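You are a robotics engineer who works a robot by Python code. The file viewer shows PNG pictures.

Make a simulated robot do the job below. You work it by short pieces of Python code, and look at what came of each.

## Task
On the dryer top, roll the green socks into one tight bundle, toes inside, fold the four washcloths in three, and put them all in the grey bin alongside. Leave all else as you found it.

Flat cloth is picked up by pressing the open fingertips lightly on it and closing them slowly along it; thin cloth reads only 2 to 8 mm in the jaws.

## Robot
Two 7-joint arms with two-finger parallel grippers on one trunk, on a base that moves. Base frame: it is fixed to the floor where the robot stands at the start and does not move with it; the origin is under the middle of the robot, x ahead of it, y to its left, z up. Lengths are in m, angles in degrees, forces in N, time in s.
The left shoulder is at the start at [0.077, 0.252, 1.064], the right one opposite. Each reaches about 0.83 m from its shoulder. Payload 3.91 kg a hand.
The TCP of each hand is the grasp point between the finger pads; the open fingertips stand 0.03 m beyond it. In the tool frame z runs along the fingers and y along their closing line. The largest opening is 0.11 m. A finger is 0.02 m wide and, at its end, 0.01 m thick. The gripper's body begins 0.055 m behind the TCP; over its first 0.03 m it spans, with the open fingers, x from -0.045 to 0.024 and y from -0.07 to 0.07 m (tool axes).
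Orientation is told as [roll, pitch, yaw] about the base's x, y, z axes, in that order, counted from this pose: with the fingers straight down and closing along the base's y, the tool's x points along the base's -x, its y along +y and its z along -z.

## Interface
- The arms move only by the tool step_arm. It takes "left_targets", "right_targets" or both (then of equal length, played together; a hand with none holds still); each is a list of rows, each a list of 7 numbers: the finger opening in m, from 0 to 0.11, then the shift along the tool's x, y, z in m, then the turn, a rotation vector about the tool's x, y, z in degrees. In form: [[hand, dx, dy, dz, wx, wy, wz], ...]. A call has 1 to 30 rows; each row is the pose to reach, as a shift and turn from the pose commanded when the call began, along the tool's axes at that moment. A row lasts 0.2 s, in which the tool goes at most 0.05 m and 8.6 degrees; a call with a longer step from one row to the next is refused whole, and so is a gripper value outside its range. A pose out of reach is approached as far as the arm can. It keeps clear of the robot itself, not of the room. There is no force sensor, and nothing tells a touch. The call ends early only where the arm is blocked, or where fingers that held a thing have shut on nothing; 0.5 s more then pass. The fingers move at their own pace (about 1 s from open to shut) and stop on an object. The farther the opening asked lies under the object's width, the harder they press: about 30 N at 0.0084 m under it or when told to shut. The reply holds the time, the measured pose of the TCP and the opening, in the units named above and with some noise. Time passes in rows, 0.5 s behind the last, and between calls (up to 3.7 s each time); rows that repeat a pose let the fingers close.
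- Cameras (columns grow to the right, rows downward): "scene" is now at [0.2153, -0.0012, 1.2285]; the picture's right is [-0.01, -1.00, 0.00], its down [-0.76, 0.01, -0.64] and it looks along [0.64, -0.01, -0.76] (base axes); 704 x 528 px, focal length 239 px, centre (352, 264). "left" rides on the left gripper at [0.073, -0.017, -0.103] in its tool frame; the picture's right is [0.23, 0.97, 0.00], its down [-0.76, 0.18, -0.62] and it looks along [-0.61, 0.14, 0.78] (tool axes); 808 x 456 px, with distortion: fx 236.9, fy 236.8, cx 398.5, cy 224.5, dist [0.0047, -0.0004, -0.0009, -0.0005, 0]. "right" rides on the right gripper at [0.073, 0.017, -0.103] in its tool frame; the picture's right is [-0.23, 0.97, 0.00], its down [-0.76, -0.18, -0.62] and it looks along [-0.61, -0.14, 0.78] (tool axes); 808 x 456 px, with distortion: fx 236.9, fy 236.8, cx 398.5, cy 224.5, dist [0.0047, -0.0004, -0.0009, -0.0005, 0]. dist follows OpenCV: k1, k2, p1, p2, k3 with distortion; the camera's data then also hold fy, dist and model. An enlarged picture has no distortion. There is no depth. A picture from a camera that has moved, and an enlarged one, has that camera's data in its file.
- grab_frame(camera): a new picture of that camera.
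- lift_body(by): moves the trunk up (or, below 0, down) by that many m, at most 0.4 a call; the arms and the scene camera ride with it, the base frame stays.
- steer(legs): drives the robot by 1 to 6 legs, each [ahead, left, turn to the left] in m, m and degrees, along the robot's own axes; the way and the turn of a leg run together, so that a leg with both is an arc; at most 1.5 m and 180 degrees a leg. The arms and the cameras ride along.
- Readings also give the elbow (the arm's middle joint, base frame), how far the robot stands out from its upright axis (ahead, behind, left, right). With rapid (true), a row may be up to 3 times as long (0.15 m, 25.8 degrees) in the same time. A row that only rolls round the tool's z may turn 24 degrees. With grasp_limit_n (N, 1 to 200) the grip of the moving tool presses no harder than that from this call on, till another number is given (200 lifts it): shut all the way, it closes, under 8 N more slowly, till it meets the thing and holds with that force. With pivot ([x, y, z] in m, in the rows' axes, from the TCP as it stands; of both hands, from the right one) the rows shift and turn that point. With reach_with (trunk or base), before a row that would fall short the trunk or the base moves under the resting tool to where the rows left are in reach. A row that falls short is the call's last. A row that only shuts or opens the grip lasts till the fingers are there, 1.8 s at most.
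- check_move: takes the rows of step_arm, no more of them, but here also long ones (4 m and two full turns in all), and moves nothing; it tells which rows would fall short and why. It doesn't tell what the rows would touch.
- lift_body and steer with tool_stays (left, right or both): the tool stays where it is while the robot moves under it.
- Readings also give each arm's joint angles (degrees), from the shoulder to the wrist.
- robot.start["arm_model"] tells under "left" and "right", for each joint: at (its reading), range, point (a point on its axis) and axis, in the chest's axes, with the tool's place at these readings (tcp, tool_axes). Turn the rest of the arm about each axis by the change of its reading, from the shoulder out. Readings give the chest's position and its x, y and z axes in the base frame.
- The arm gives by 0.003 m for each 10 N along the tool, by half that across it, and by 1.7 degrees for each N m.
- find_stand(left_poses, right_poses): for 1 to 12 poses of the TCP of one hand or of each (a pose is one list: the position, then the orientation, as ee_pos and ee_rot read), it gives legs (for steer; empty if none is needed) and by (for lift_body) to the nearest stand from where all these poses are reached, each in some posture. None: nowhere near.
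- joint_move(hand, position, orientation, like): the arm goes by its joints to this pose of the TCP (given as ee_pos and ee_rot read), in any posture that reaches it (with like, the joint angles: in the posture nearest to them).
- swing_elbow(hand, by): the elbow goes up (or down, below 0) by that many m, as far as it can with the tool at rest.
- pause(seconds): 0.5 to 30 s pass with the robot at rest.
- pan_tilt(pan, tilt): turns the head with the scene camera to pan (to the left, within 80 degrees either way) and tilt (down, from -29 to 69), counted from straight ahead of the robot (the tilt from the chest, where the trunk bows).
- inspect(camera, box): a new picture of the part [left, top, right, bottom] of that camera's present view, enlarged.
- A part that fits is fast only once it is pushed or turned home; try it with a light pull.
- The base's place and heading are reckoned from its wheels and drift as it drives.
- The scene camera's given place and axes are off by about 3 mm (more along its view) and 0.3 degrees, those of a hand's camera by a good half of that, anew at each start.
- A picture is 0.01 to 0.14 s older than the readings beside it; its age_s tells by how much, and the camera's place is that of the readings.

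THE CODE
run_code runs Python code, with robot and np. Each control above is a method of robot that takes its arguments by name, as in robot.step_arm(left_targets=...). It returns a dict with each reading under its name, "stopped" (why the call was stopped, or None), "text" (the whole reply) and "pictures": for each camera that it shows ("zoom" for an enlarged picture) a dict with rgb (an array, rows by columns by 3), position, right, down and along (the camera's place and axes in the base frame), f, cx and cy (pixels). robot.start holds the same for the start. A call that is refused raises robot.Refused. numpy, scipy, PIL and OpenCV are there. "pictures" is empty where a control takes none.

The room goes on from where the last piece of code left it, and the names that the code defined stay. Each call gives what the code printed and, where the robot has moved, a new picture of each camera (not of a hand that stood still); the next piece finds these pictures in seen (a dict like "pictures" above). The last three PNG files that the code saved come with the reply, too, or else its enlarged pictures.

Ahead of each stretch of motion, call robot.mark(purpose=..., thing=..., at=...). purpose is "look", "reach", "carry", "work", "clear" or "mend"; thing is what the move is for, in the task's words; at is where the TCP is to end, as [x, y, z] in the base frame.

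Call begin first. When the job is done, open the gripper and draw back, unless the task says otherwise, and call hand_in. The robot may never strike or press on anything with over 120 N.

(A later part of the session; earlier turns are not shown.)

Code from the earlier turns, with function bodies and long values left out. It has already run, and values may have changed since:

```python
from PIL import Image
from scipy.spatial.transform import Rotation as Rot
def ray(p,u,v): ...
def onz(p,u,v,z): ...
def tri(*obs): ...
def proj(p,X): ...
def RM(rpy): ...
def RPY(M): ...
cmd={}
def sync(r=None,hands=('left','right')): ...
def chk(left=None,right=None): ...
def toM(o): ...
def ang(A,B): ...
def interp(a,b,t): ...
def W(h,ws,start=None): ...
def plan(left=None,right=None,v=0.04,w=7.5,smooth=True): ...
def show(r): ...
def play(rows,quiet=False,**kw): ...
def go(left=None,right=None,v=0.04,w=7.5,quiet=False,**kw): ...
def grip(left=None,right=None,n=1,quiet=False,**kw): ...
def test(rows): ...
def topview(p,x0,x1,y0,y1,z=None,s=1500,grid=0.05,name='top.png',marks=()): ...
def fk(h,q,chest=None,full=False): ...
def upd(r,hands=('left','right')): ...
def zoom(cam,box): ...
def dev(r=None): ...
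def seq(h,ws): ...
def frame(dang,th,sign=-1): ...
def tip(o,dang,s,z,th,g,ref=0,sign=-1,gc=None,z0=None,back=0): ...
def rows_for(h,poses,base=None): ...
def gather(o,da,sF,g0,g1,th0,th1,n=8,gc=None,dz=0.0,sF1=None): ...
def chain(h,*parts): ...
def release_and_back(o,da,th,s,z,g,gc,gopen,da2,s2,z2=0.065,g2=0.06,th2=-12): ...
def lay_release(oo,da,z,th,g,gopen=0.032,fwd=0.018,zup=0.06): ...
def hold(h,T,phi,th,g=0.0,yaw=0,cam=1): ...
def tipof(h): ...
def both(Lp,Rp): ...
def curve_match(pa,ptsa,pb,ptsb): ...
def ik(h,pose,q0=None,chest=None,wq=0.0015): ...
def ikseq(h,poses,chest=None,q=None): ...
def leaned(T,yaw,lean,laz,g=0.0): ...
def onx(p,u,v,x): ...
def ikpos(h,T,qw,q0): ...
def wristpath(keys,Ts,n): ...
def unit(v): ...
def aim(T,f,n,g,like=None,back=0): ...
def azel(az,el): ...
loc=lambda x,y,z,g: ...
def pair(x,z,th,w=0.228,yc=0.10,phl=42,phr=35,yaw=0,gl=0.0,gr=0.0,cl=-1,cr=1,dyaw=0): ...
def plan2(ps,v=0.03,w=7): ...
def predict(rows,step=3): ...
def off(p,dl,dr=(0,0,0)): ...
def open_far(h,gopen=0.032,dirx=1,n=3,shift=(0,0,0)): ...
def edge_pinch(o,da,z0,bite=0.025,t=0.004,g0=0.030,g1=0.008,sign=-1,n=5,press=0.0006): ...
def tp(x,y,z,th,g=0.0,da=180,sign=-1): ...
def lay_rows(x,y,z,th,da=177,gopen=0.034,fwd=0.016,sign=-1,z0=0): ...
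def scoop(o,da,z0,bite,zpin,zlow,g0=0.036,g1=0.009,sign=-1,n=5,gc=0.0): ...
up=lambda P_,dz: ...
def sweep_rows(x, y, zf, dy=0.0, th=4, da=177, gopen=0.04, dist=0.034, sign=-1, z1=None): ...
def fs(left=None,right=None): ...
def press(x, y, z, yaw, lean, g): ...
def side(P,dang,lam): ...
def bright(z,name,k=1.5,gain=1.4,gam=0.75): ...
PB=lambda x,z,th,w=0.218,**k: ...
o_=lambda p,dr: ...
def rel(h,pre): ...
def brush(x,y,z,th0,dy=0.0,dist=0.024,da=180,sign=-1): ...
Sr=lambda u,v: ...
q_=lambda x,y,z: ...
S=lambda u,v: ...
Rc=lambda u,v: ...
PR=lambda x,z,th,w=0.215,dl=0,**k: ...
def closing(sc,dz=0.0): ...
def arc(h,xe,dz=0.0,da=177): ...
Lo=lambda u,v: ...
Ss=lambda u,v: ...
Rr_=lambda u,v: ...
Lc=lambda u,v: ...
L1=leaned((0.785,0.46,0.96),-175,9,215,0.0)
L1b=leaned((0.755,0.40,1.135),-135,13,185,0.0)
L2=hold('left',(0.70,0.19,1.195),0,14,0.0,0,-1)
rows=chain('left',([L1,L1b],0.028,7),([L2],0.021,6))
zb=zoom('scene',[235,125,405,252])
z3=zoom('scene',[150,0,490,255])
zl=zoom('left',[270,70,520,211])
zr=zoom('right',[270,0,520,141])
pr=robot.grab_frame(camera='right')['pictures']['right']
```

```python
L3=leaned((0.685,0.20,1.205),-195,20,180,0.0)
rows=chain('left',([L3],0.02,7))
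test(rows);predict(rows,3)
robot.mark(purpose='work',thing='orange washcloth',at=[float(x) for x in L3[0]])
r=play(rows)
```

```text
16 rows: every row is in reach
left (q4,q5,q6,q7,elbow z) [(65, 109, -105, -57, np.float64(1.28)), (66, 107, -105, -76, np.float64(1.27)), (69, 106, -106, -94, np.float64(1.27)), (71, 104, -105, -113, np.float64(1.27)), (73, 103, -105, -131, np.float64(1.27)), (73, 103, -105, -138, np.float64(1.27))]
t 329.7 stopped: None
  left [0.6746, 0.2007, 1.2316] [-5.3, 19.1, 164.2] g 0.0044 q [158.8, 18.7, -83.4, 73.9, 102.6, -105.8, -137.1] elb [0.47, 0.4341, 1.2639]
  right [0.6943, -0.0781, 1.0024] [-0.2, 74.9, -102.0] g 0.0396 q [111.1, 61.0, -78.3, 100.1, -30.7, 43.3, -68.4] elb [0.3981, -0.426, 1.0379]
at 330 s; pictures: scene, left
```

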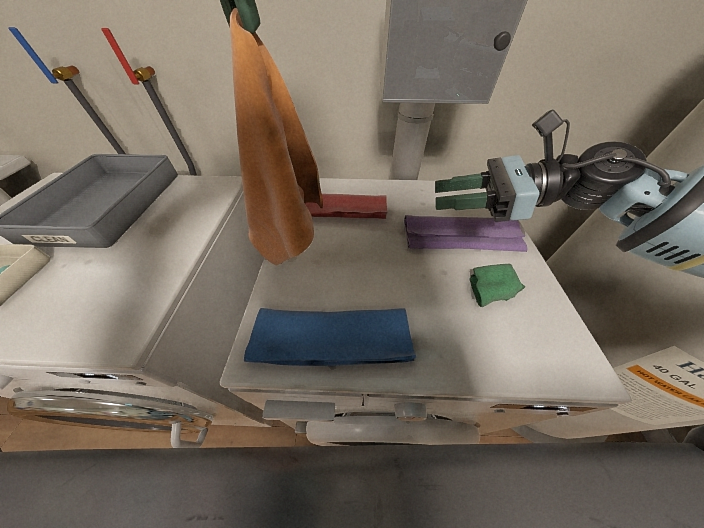

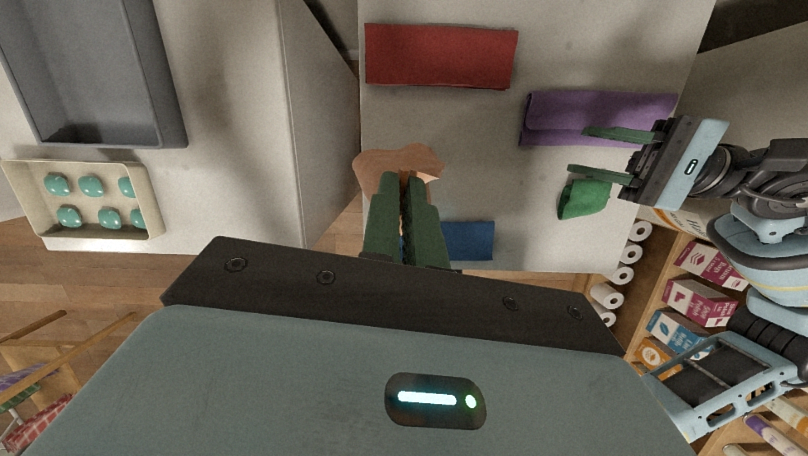

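```python
zb=zoom('scene',[225,130,405,265]);bright(zb,'zb.png',1.5,1.2,0.85)
zr=zoom('right',[220,0,520,169]);bright(zr,'zr.png',1.5,1.2,0.85)
z3=zoom('scene',[130,0,490,270]);bright(z3,'z3.png',1.5,1.2,0.85)
```

```text
at 331 s; pictures: zb.png, zr.png, z3.png
```

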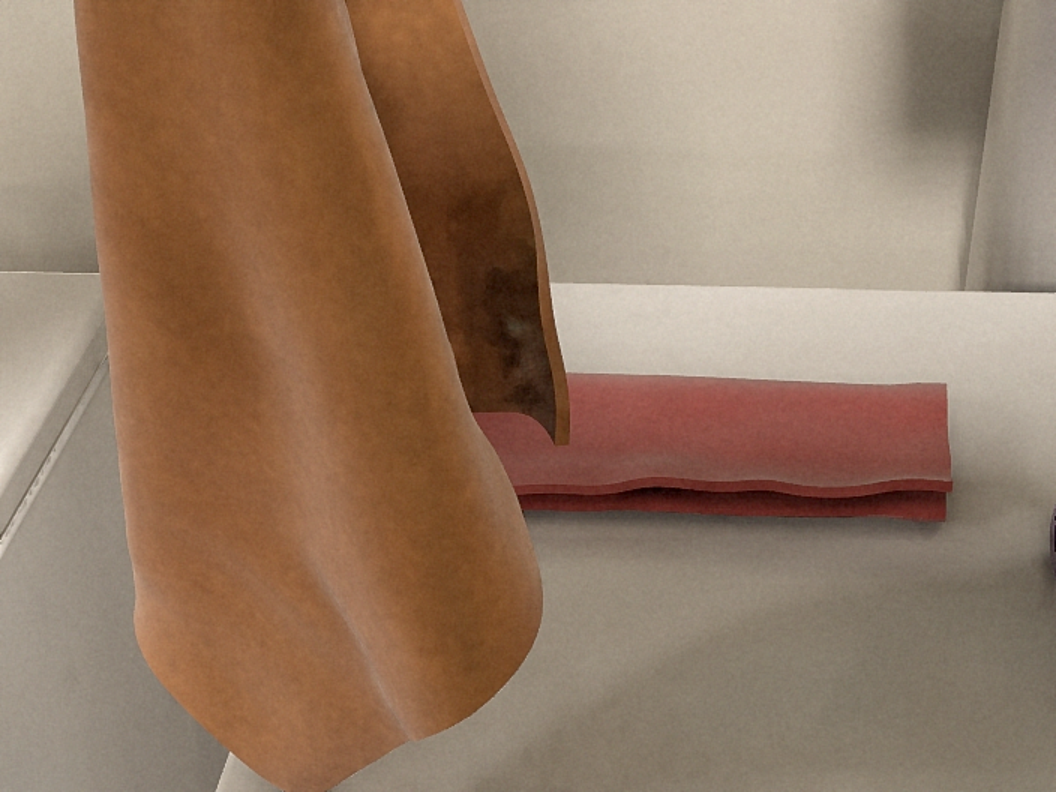

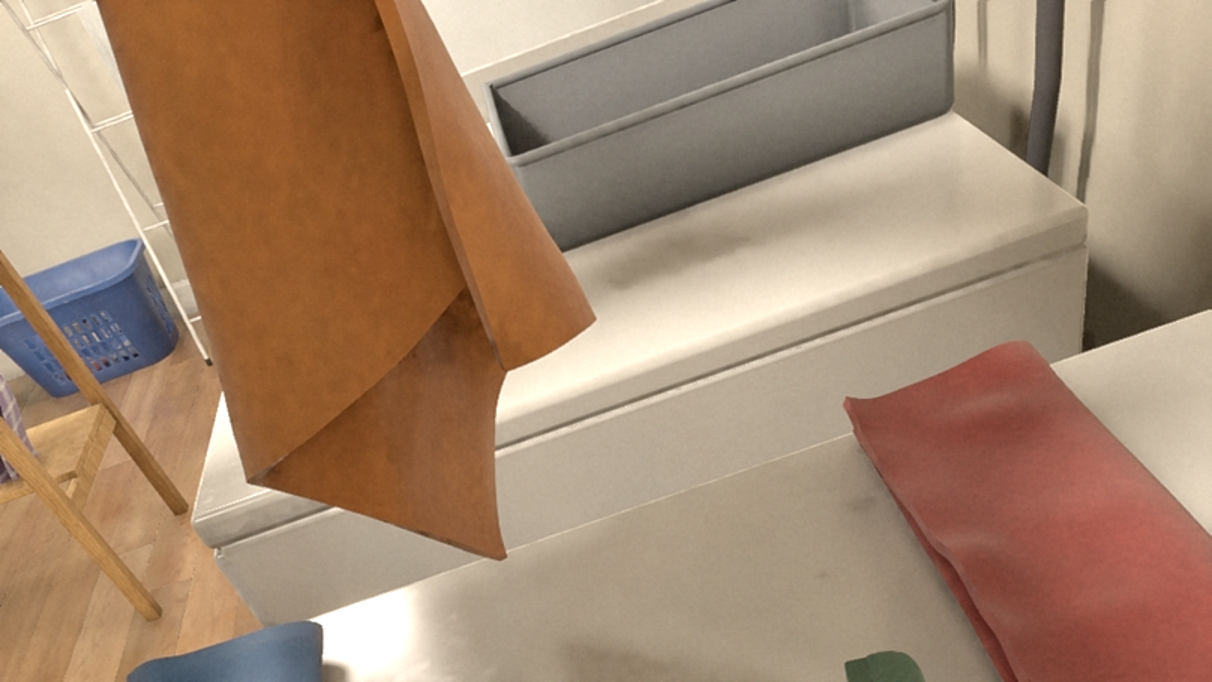

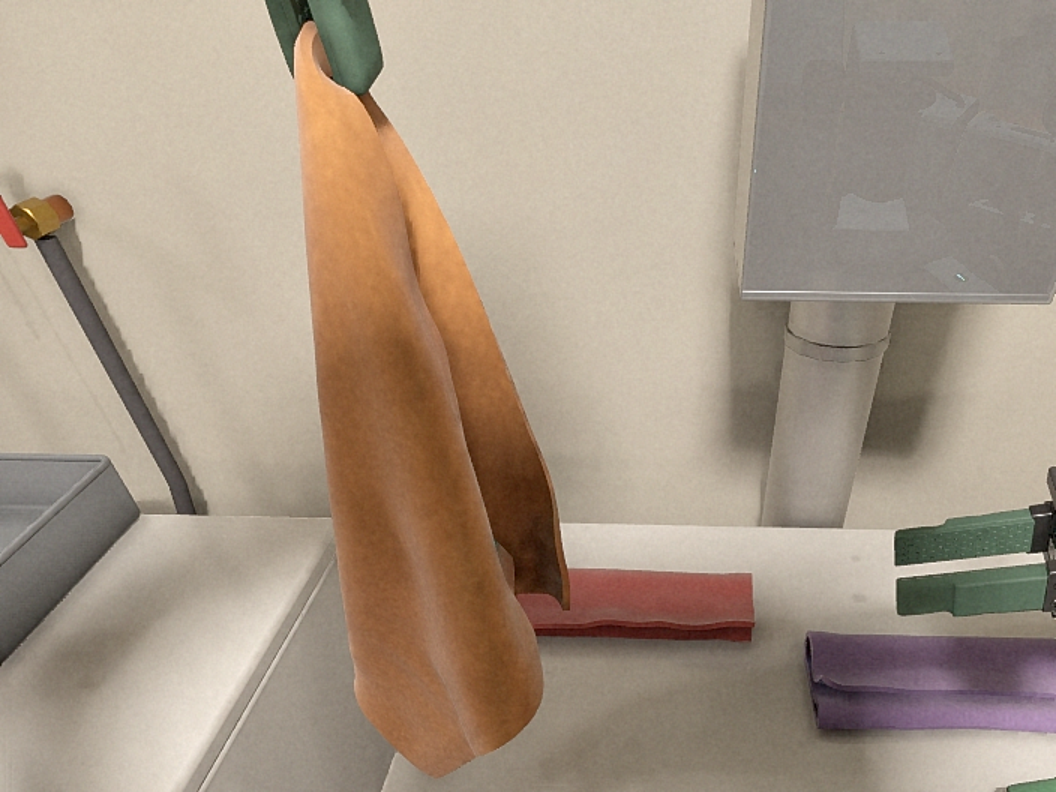

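```python
def LP(x,z,th,phi,roll=0,y=0.245):
    P=hold('left',(x,y,z),phi,th,0.0,0,1)
    M=P[1]@Rot.from_euler('z',roll,degrees=True).as_matrix()
    return (np.array([x,y,z])-0.03*M[:,2],M,0.0)
seq=[(0.765,1.12,12),(0.68,1.005,15),(0.585,0.922,14),(0.615,0.914,0),(0.65,0.878,-20)]
for phi in (45,60,75):
    for q0 in ([150,30,-100,70,110,-80,130],[150,30,-100,70,-70,80,-50]):
        out=[];q=np.array(q0,float)
        for s in seq:
            q,e,a,el=ik('left',LP(*s,phi),q);out.append((round(q[4]),round(q[5]),round(q[6]),round(float(el[2]),2),round(a)))
        print(phi,out)
```

```text
45 [(130, -76, 120, 1.16, 0), (121, -56, 128, 1.11, 0), (109, -44, 136, 1.08, 0), (123, -54, 132, 1.08, 0), (136, -69, 129, 1.06, 0)]
45 [(-50, 76, -60, 1.16, 0), (-59, 56, -52, 1.11, 0), (-71, 44, -44, 1.08, 0), (-57, 54, -48, 1.08, 0), (-44, 69, -51, 1.06, 0)]
60 [(139, -71, 113, 1.12, 0), (135, -52, 112, 1.07, 0), (129, -38, 111, 1.05, 0), (137, -49, 115, 1.04, 0), (146, -62, 119, 1.03, 0)]
60 [(-41, 71, -67, 1.12, 0), (-45, 52, -68, 1.07, 0), (-51, 38, -69, 1.05, 0), (-43, 49, -65, 1.04, 0), (-34, 62, -61, 1.03, 0)]
75 [(148, -69, 105, 1.08, 0), (149, -52, 96, 1.03, 0), (150, -40, 85, 1.01, 0), (152, -48, 97, 1.0, 0), (156, -58, 108, 0.99, 0)]
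75 [(-32, 69, -75, 1.08, 0), (-31, 52, -84, 1.03, 0), (-30, 40, -95, 1.01, 0), (-28, 48, -83, 1.0, 0), (-24, 58, -72, 0.99, 0)]
at 331 s; pictures: none, as the robot has not moved
```

```python
zb=zoom('scene',[260,150,360,225]);bright(zb,'zb.png',1.5,1.3,0.85)
zr=zoom('right',[260,10,440,111]);bright(zr,'zr.png',1.5,1.3,0.85)
zl=zoom('left',[340,120,490,205]);bright(zl,'zl.png',1.5,1.3,0.85)
```

```text
at 331 s; pictures: zb.png, zr.png, zl.png
```

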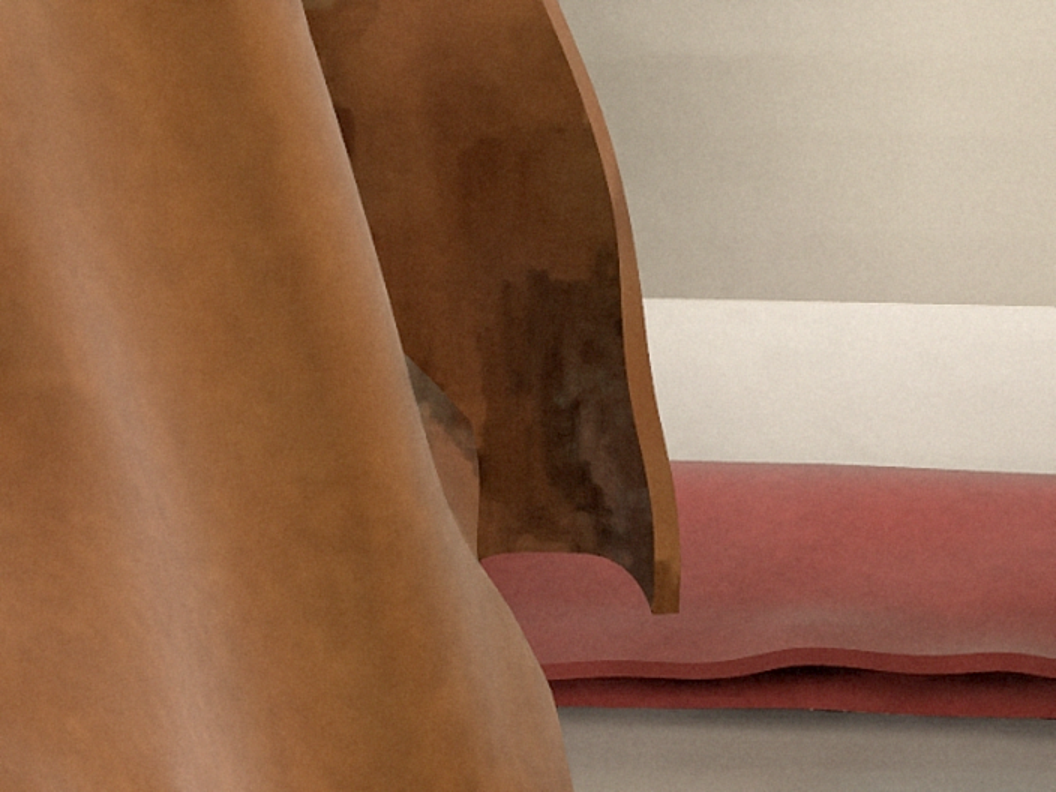

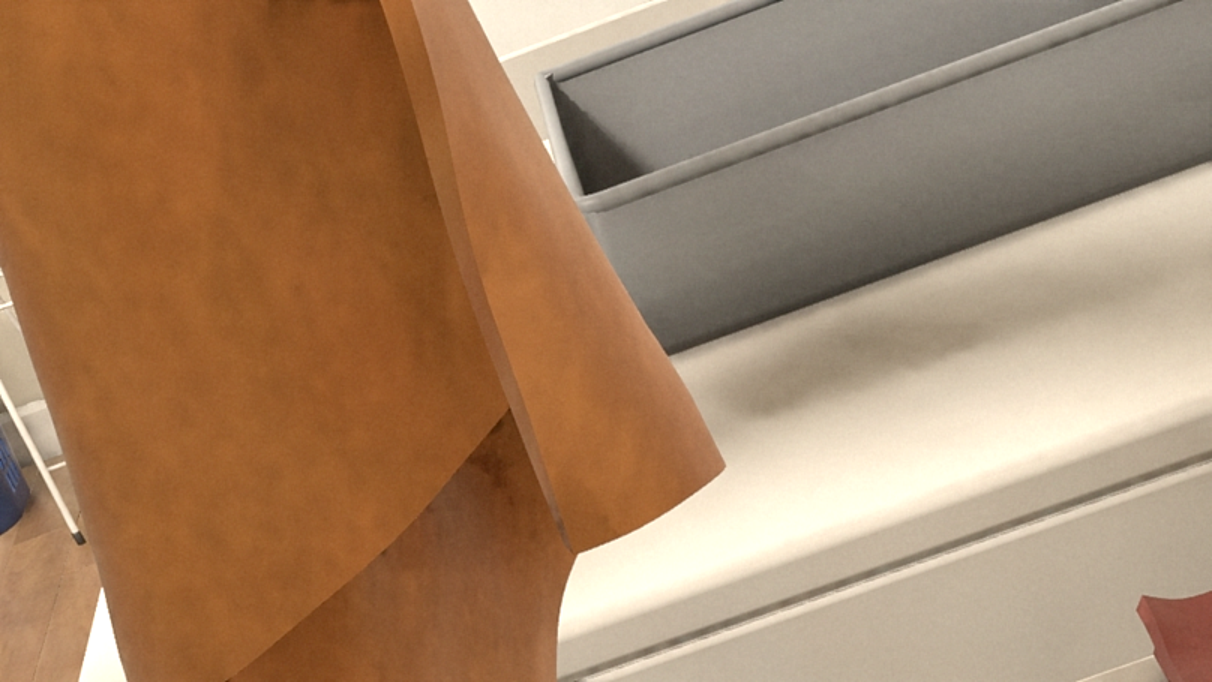

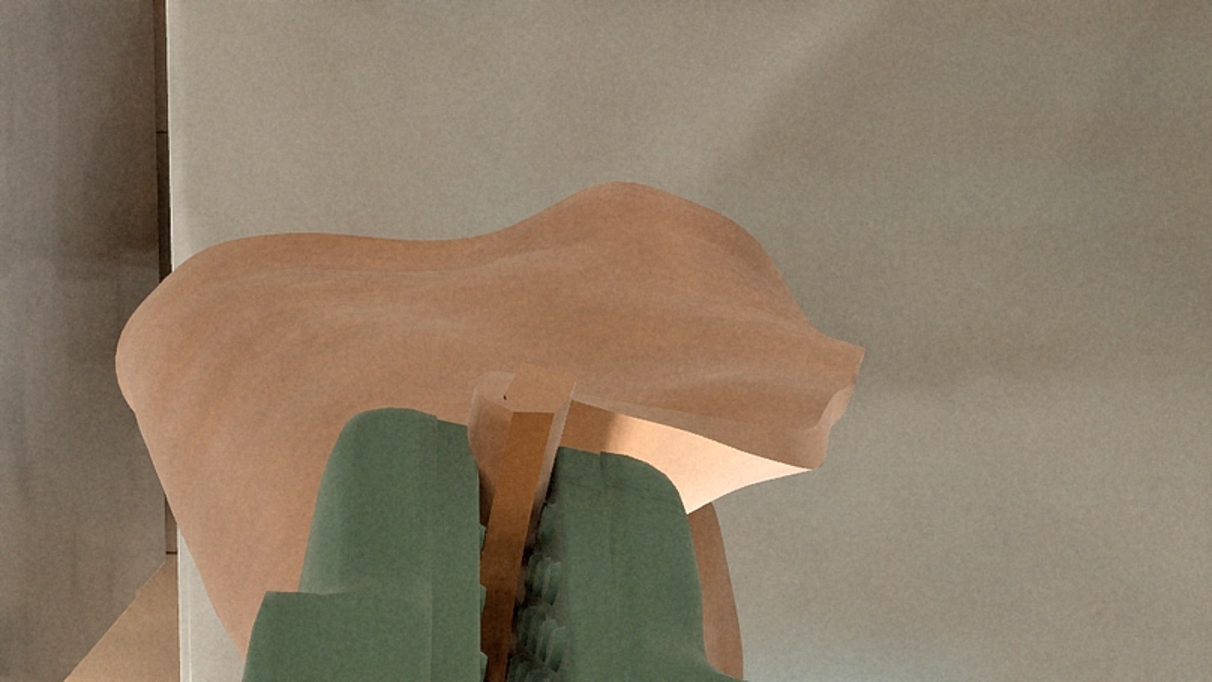

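```python
S=lambda u,v:(zb,u/1.5,v/1.5);Rc=lambda u,v:(zr,u/1.5,v/1.5)
print(tri(S(678,612),Rc(577,553)))
print('lower');e=curve_match(zb,[(u/1.5,v/1.5) for u,v in [(652,610),(635,578),(600,555),(540,552),(485,558)]],zr,[(u/1.5,v/1.5) for u,v in [(577,553),(620,537),(670,510),(725,468)]])
print('upper');e=curve_match(zr,[(u/1.5,v/1.5) for u,v in [(560,510),(535,455),(505,360),(475,260),(450,150),(420,30)]],zb,[(u/1.5,v/1.5) for u,v in [(678,612),(678,520),(662,430),(642,310),(620,180),(590,80),(558,5)]])
print('inner corner',tri(S(478,440),Rc(512,408)))
```

```text
(array([0.6845, 0.1441, 0.9814]), [0.0016001665838178952, 0.00160016658381792])
lower
(434.6666666666667, 406.6666666666667) [0.6923 0.1497 0.9779] 0.0
(423.3333333333333, 385.3333333333333) [0.7014 0.1532 0.9776] 0.0
(400.0, 370.0) [0.7085 0.1596 0.9771] 0.0
(360.0, 368.0) [0.7137 0.1706 0.9743] 0.0
(323.3333333333333, 372.0) [0.7153 0.1804 0.9713] 0.0005
upper
(373.3333333333333, 340.0) [0.6837 0.1441 0.9873] 0.0001
(356.6666666666667, 303.3333333333333) [0.6832 0.1432 0.9967] 0.0001
(336.6666666666667, 240.0) [0.6842 0.1435 1.0105] 0.0001
(316.6666666666667, 173.33333333333334) [0.6854 0.1445 1.0236] 0.0001
(300.0, 100.0) [0.6879 0.1456 1.0369] 0.0002
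(280.0, 20.0) [0.6898 0.1466 1.0499] 0.0001
inner corner (array([0.6858, 0.1705, 1.0039]), [0.008997108917301282, 0.008997108917301693])
at 331 s; pictures: none, as the robot has not moved
```

```python
L4=leaned((0.69,0.20,1.205),-155,18,180,0.0)
Rp=aim((0.738,0.172,0.992),azel(72,-8),azel(-18,0),0.034,like=cmd['right'][1],back=0.085)
rows=plan(left=[L4],right=[Rp],v=0.02,w=5)
test(rows);predict(rows,3)
robot.mark(purpose='reach',thing='orange washcloth',at=[float(x) for x in Rp[0]])
r=play(rows)
```

```text
9 rows: every row is in reach
left (q4,q5,q6,q7,elbow z) [(72, 103, -106, -125, np.float64(1.27)), (71, 104, -106, -112, np.float64(1.27)), (70, 105, -105, -100, np.float64(1.27)), (70, 105, -105, -100, np.float64(1.27))]
right (q4,q5,q6,q7,elbow z) [(103, -33, 33, -65, np.float64(1.04)), (105, -35, 24, -62, np.float64(1.04)), (106, -37, 14, -59, np.float64(1.04)), (106, -37, 14, -59, np.float64(1.04))]
t 333.5 stopped: None
  left [0.6806, 0.2002, 1.2323] [7.9, 16.3, -154.0] g 0.0044 q [160.4, 17.5, -86.8, 70.4, 105.6, -104.8, -99.7] elb [0.4671, 0.4269, 1.2712]
  right [0.7028, 0.0638, 1.0075] [-1.0, 81.9, -108.8] g 0.0336 q [114.2, 45.7, -85.5, 105.7, -40.3, 15.0, -55.9] elb [0.4652, -0.366, 1.0351]
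at 333 s; pictures: scene, right, left
```

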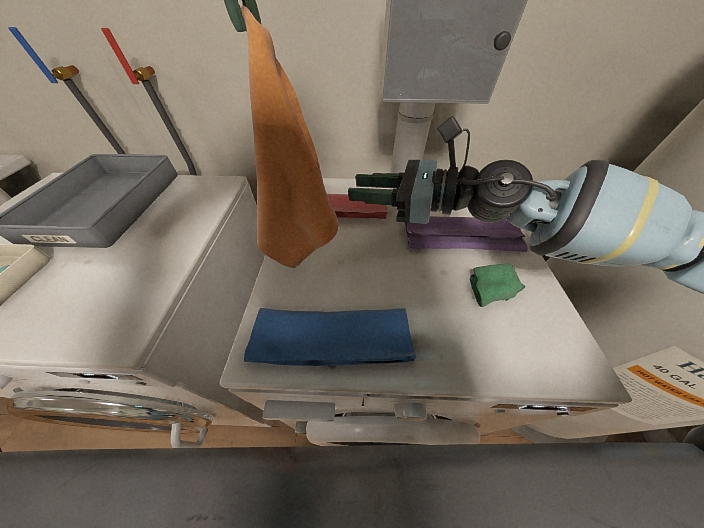

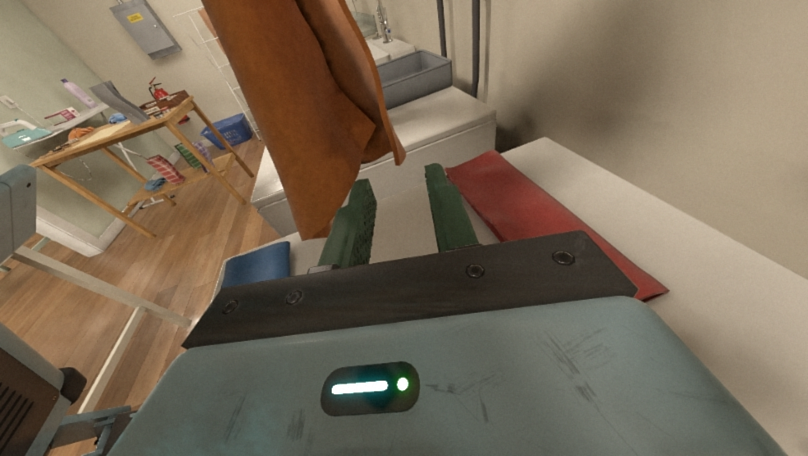

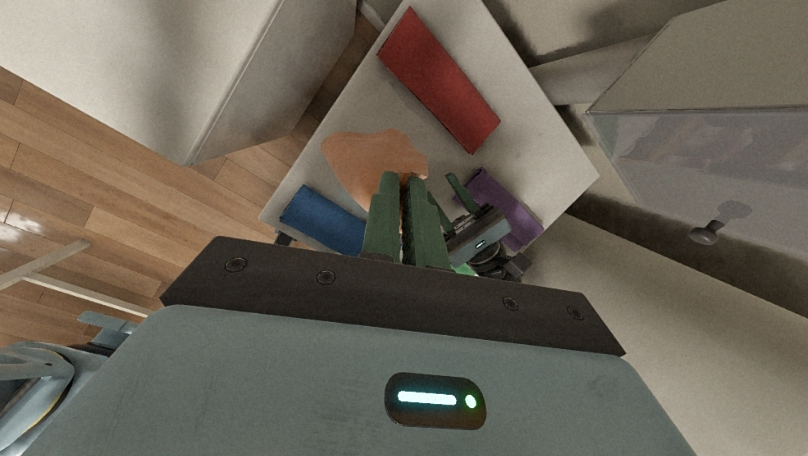

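```python
zb=zoom('scene',[275,145,385,228]);bright(zb,'zb.png',1.5,1.3,0.85)
zr=zoom('right',[290,50,540,191]);bright(zr,'zr.png',1.5,1.3,0.85)
```

```text
at 335 s; pictures: zb.png, zr.png
```

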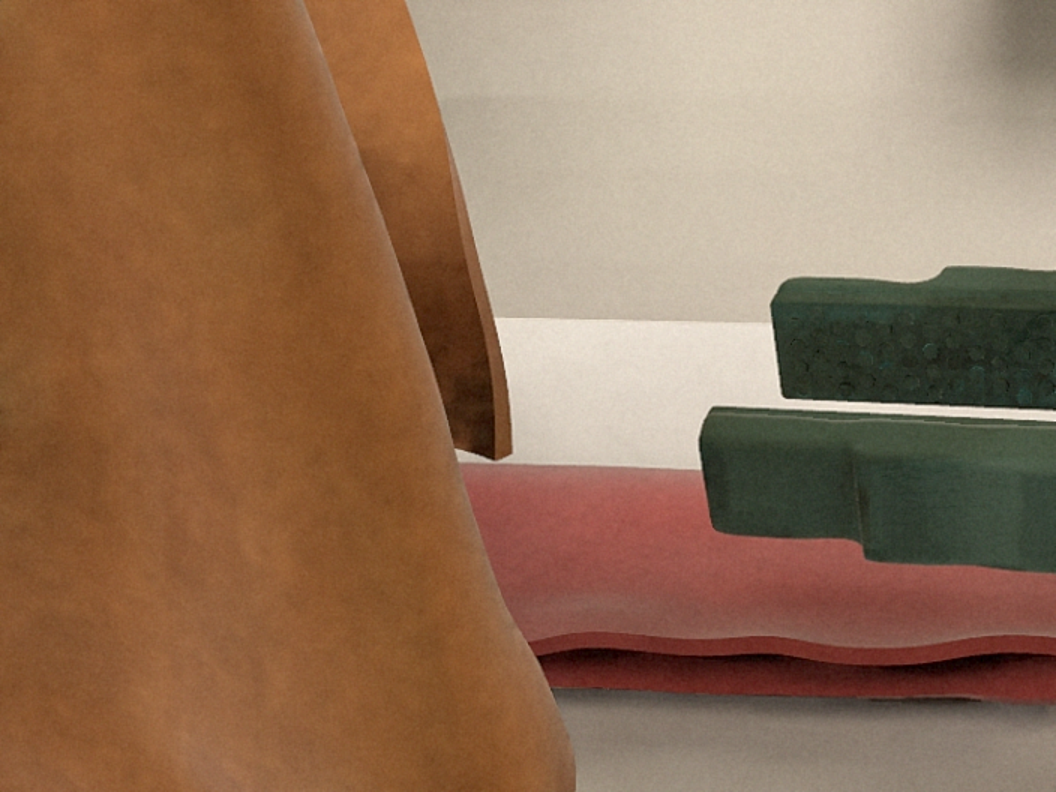

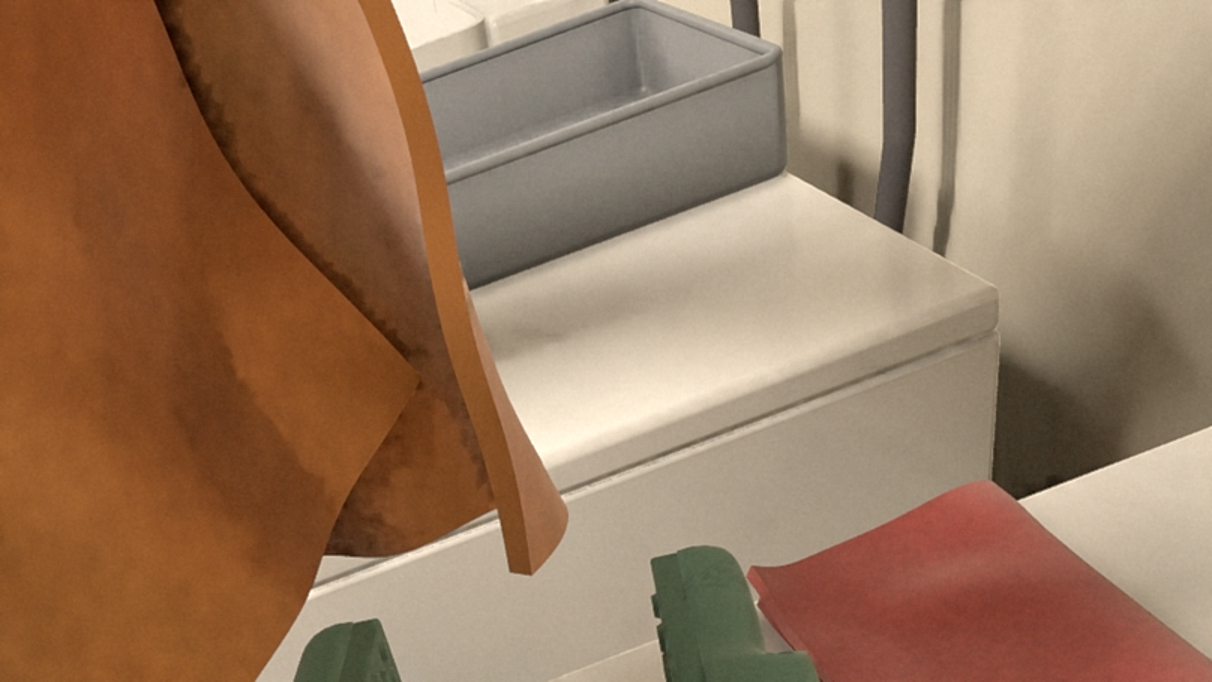

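```python
X1,e=tri((zb,504/1.5,457/1.5),(zr,521/1.5,574/1.5));print(X1,e)
o_r,d_r=ray(zr,420/1.5,375/1.5);print([(o_r+d_r*(z-o_r[2])/d_r[2]).round(3) for z in (0.985,0.995,1.005)])
zb=zoom('scene',[275,145,385,228]);bright(zb,'zb.png',1.5,1.3,0.85)
zr=zoom('right',[290,50,540,191]);bright(zr,'zr.png',1.5,1.3,0.85)
```

```text
[0.7236 0.1401 0.9845] [0.0017516146669183884, 0.0017516146669182098]
[array([0.729, 0.226, 0.985]), array([0.726, 0.202, 0.995]), array([0.722, 0.179, 1.005])]
at 335 s; pictures: zb.png, zr.png
```

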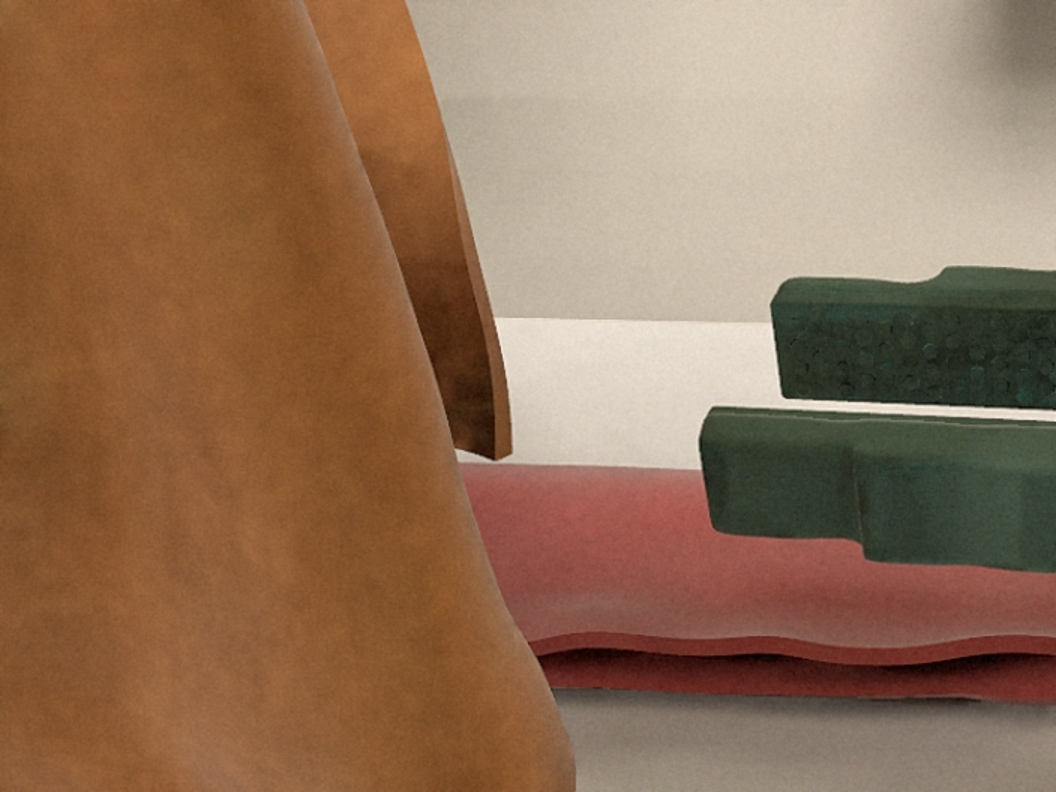

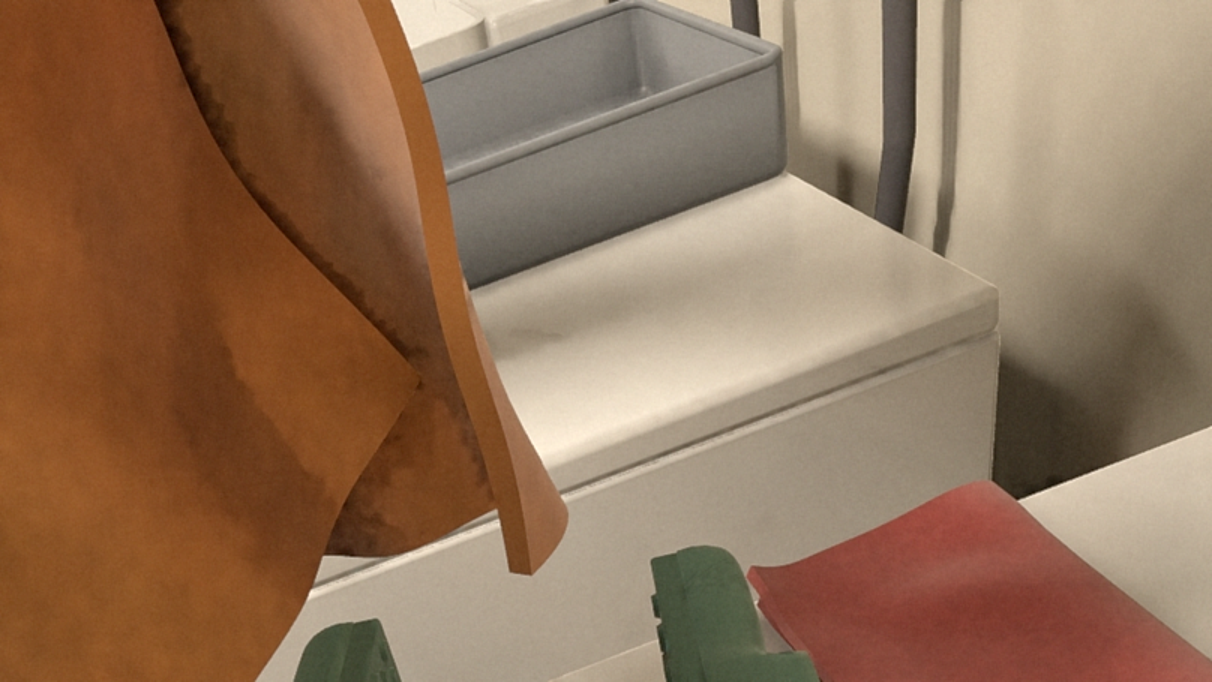

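```python
M=cmd['right'][1]
T2=X1+M@np.array([0.011,0.003,0.021]);print(T2)
Rg=(T2-0.03*M[:,2],M,0.028)
rows=chain('right',([Rg],0.018,7),[(Rg[0],Rg[1],0.0)])
predict(rows,2)
robot.mark(purpose='reach',thing='orange washcloth',at=[float(x) for x in Rg[0]])
r=play(rows,grasp_limit_n=20);print(dev())
zb=zoom('scene',[275,145,385,228]);bright(zb,'zb.png',1.5,1.3,0.85)
zr=zoom('right',[290,90,540,231]);bright(zr,'zr.png',1.5,1.3,0.85)
```

```text
[0.7334 0.1604 0.9925]
right (q4,q5,q6,q7,elbow z) [(103, -41, 12, -55, np.float64(1.04)), (100, -41, 11, -54, np.float64(1.04)), (98, -42, 10, -54, np.float64(1.04)), (98, -42, 10, -54, np.float64(1.04))]
t 337.0 stopped: None
  left [0.6806, 0.2001, 1.2322] [7.9, 16.4, -153.7] g 0.0044 q [160.4, 17.4, -86.9, 70.4, 105.5, -104.9, -99.4] elb [0.467, 0.426, 1.271]
  right [0.7246, 0.1324, 0.9961] [-1.3, 81.9, -109.5] g 0.0028 q [116.3, 33.9, -89.8, 97.7, -42.4, 9.7, -53.2] elb [0.5048, -0.3092, 1.0379]
{'left': [-0.0001, 0.0001, -0.0013], 'right': [0.0004, 0.0002, -0.0006]}
at 338 s; pictures: scene, right, zb.png, zr.png
```

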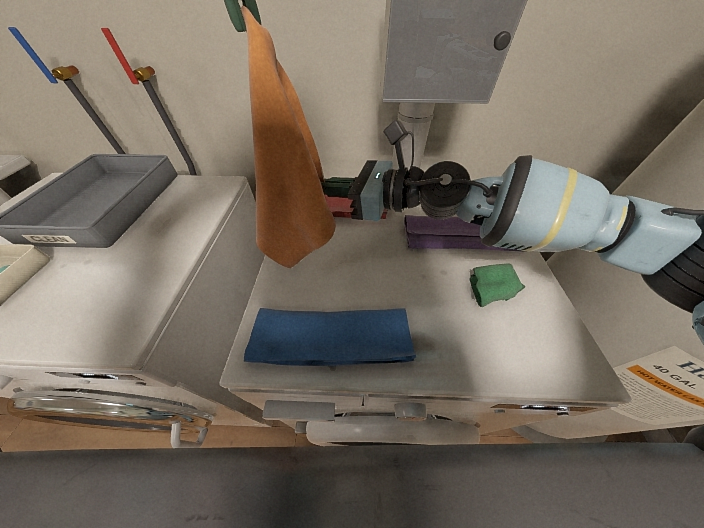

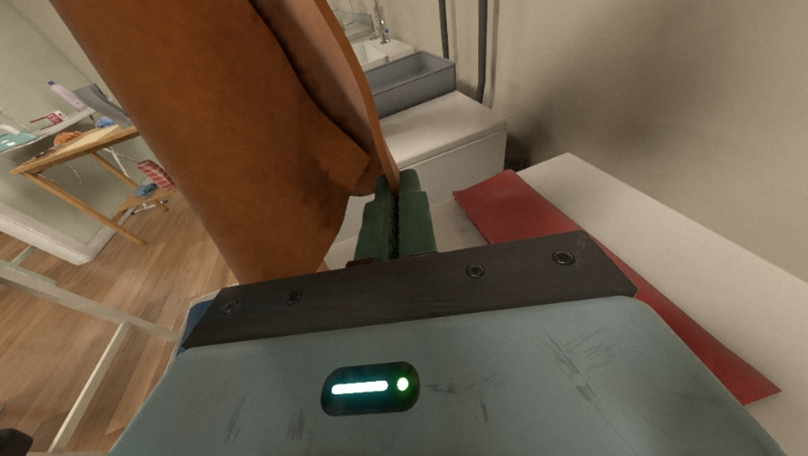

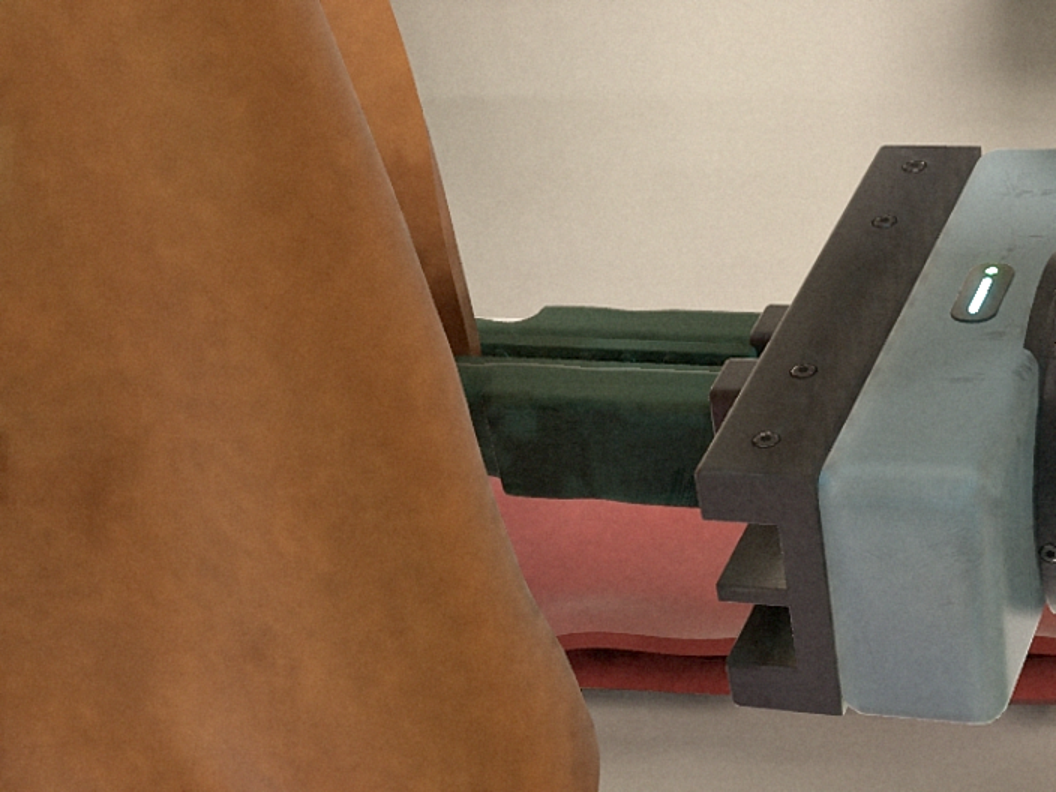

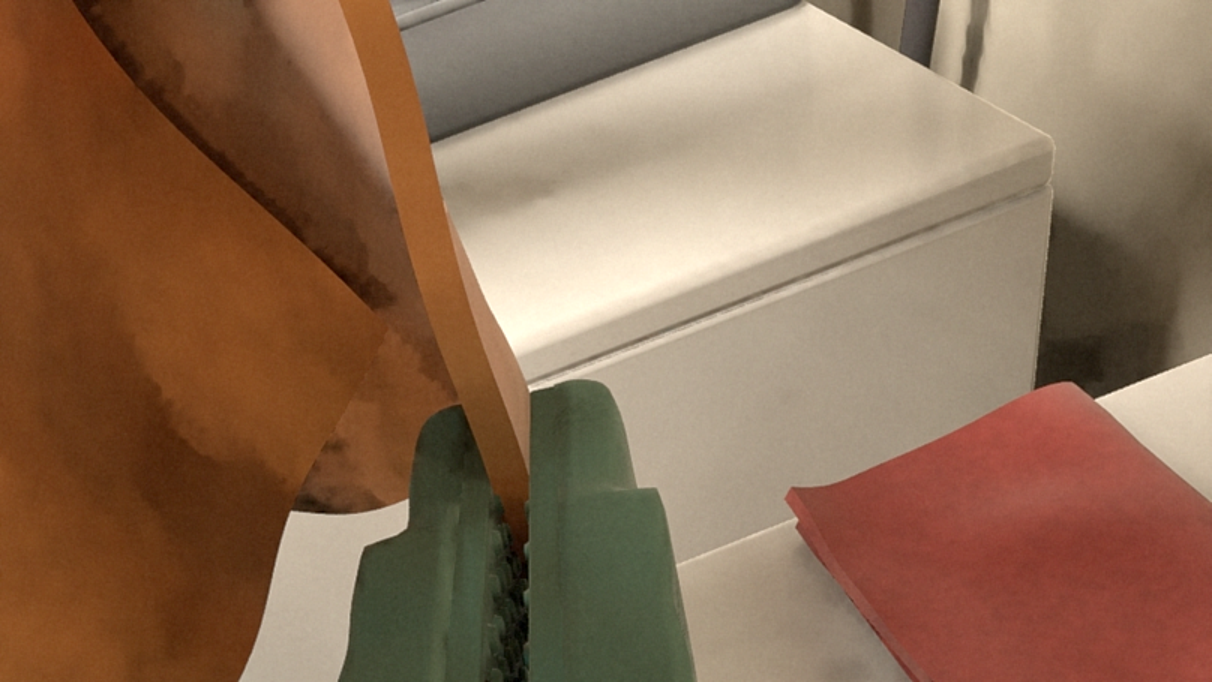

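```python
LQ=lambda x,z,yaw,lean,laz,y=0.235: leaned((x,y,z),yaw,lean,laz,0.0)
RQ=lambda x,z,th,y=0.023: hold('right',(x,y,z),15,th,0.0,0,1)
for yaw,lean in ((-195,45),(-205,45),(-215,45),(-200,55)):
    q=None;out=[]
    for P in plan(left=[LQ(0.765,1.13,yaw,lean,100)],v=0.03,w=10)['left']: q,e,a,el=ik('left',P,q)
    for s,laz in [((0.765,1.13),100),((0.68,1.005),100),((0.585,0.922),100),((0.615,0.914),90),((0.65,0.88),85)]:
        q,e,a,el=ik('left',LQ(*s,yaw,lean,laz),q);out.append((round(q[3]),round(q[4]),round(q[5]),round(q[6]),round(float(el[2]),2),round(a)))
    print(yaw,lean,out)
```

```text
-195 45 [(66, 119, -85, -154, 1.14, 0), (101, 115, -67, -146, 1.07, 0), (125, 106, -54, -139, 1.04, 0), (113, 115, -61, -147, 1.04, 0), (101, 117, -64, -154, 1.02, 0)]
-205 45 [(66, 118, -85, -164, 1.14, 0), (101, 114, -68, -156, 1.07, 0), (125, 105, -55, -148, 1.04, 0), (113, 114, -61, -156, 1.03, 0), (101, 117, -65, -164, 1.02, 0)]
-215 45 [(66, 106, -93, -171, 1.1, 0), (101, 105, -79, -161, 1.02, 0), (125, 99, -65, -156, 0.99, 0), (113, 106, -72, -162, 0.98, 0), (101, 107, -75, -170, 0.96, 0)]
-200 55 [(70, 122, -78, -161, 1.11, 0), (103, 119, -60, -157, 1.05, 0), (126, 112, -45, -154, 1.03, 0), (112, 122, -56, -161, 1.01, 0), (99, 125, -61, -168, 1.0, 0)]
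at 338 s; pictures: none, as the robot has not moved
```

```python
pL=LQ(0.76,1.142,-203,42,100);pR=RQ(0.76,1.132,12,0.027)
rows=plan(left=[pL],right=[pR],v=0.02,w=5.5)
test(rows);predict(rows,2)
print([round(float(np.linalg.norm((a[0]+0.03*a[1][:,2])-(b[0]+0.03*b[1][:,2]))),3) for a,b in zip(rows['left'],rows['right'])])
robot.mark(purpose='work',thing='orange washcloth',at=[float(x) for x in pR[0]])
r=play(rows);print(dev())
```

```text
13 rows: every row is in reach
left (q4,q5,q6,q7,elbow z) [(73, 106, -100, -107, np.float64(1.25)), (74, 106, -96, -114, np.float64(1.24)), (75, 108, -92, -123, np.float64(1.22)), (74, 110, -89, -133, np.float64(1.2)), (71, 113, -87, -144, np.float64(1.18)), (67, 116, -88, -155, np.float64(1.16)), (64, 118, -88, -161, np.float64(1.15))]
right (q4,q5,q6,q7,elbow z) [(97, -44, 17, -45, np.float64(1.1)), (93, -45, 27, -41, np.float64(1.15)), (88, -46, 40, -39, np.float64(1.19)), (82, -46, 52, -40, np.float64(1.22)), (74, -47, 65, -43, np.float64(1.24)), (65, -48, 76, -47, np.float64(1.26)), (60, -49, 82, -50, np.float64(1.26))]
[0.208, 0.196, 0.186, 0.177, 0.171, 0.167, 0.165, 0.166, 0.17, 0.176, 0.185, 0.196, 0.208]
t 341.2 stopped: None
  left [0.7565, 0.2545, 1.1633] [37.2, 21.3, 164.5] g 0.0044 q [136.7, 31.7, -70.4, 64.3, 118.4, -87.8, -160.9] elb [0.4982, 0.506, 1.1511]
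  right [0.7542, 0.0188, 1.1596] [12.1, 14.7, -86.9] g 0.0028 q [159.8, 15.4, -109.3, 59.6, -51.2, 83.3, -49.6] elb [0.4789, -0.21, 1.259]
{'left': [-0.0, -0.0003, -0.001], 'right': [0.0002, -0.0004, -0.0007]}
at 341 s; pictures: scene, right, left
```

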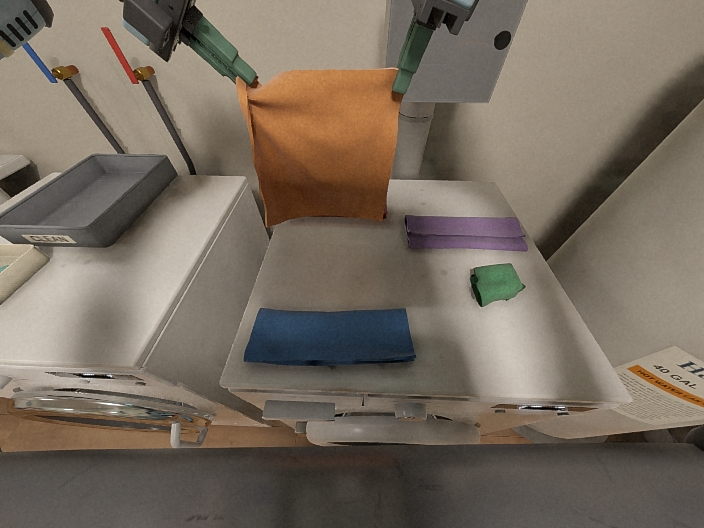

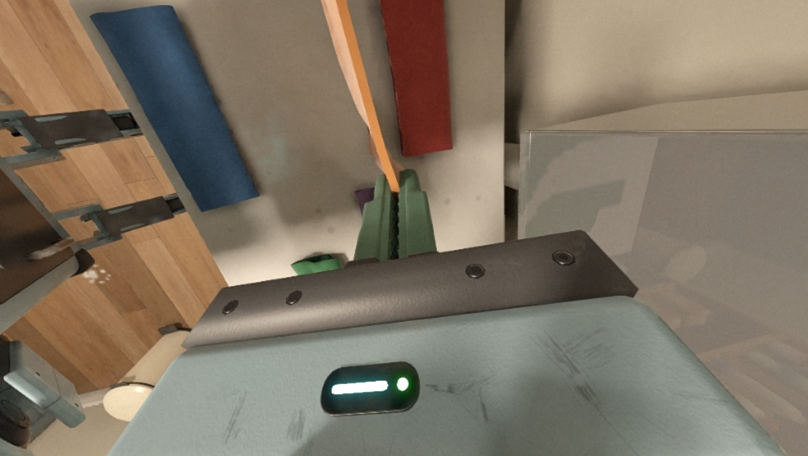

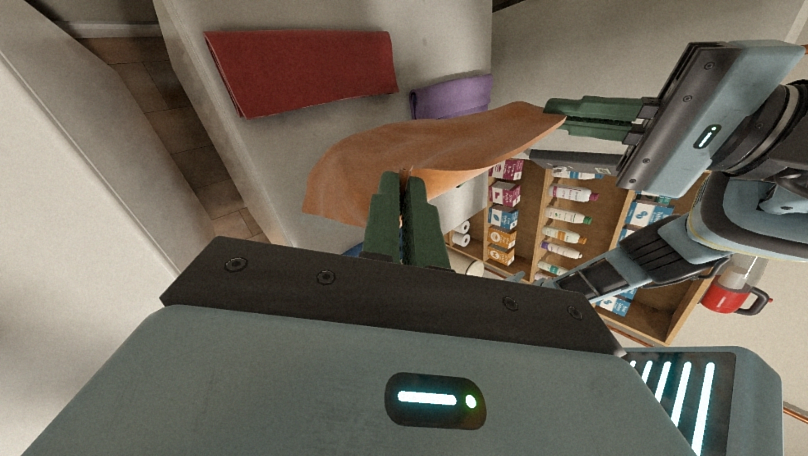

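```python
zb=zoom('scene',[170,30,470,255]);bright(zb,'zb.png',1.5,1.3)
pl=robot.grab_frame(camera='left')['pictures']['left']
pr=robot.grab_frame(camera='right')['pictures']['right']
Image.fromarray(np.vstack([pl['rgb'],pr['rgb']])).save('h.png')
```

```text
at 343 s; pictures: zb.png, h.png
```

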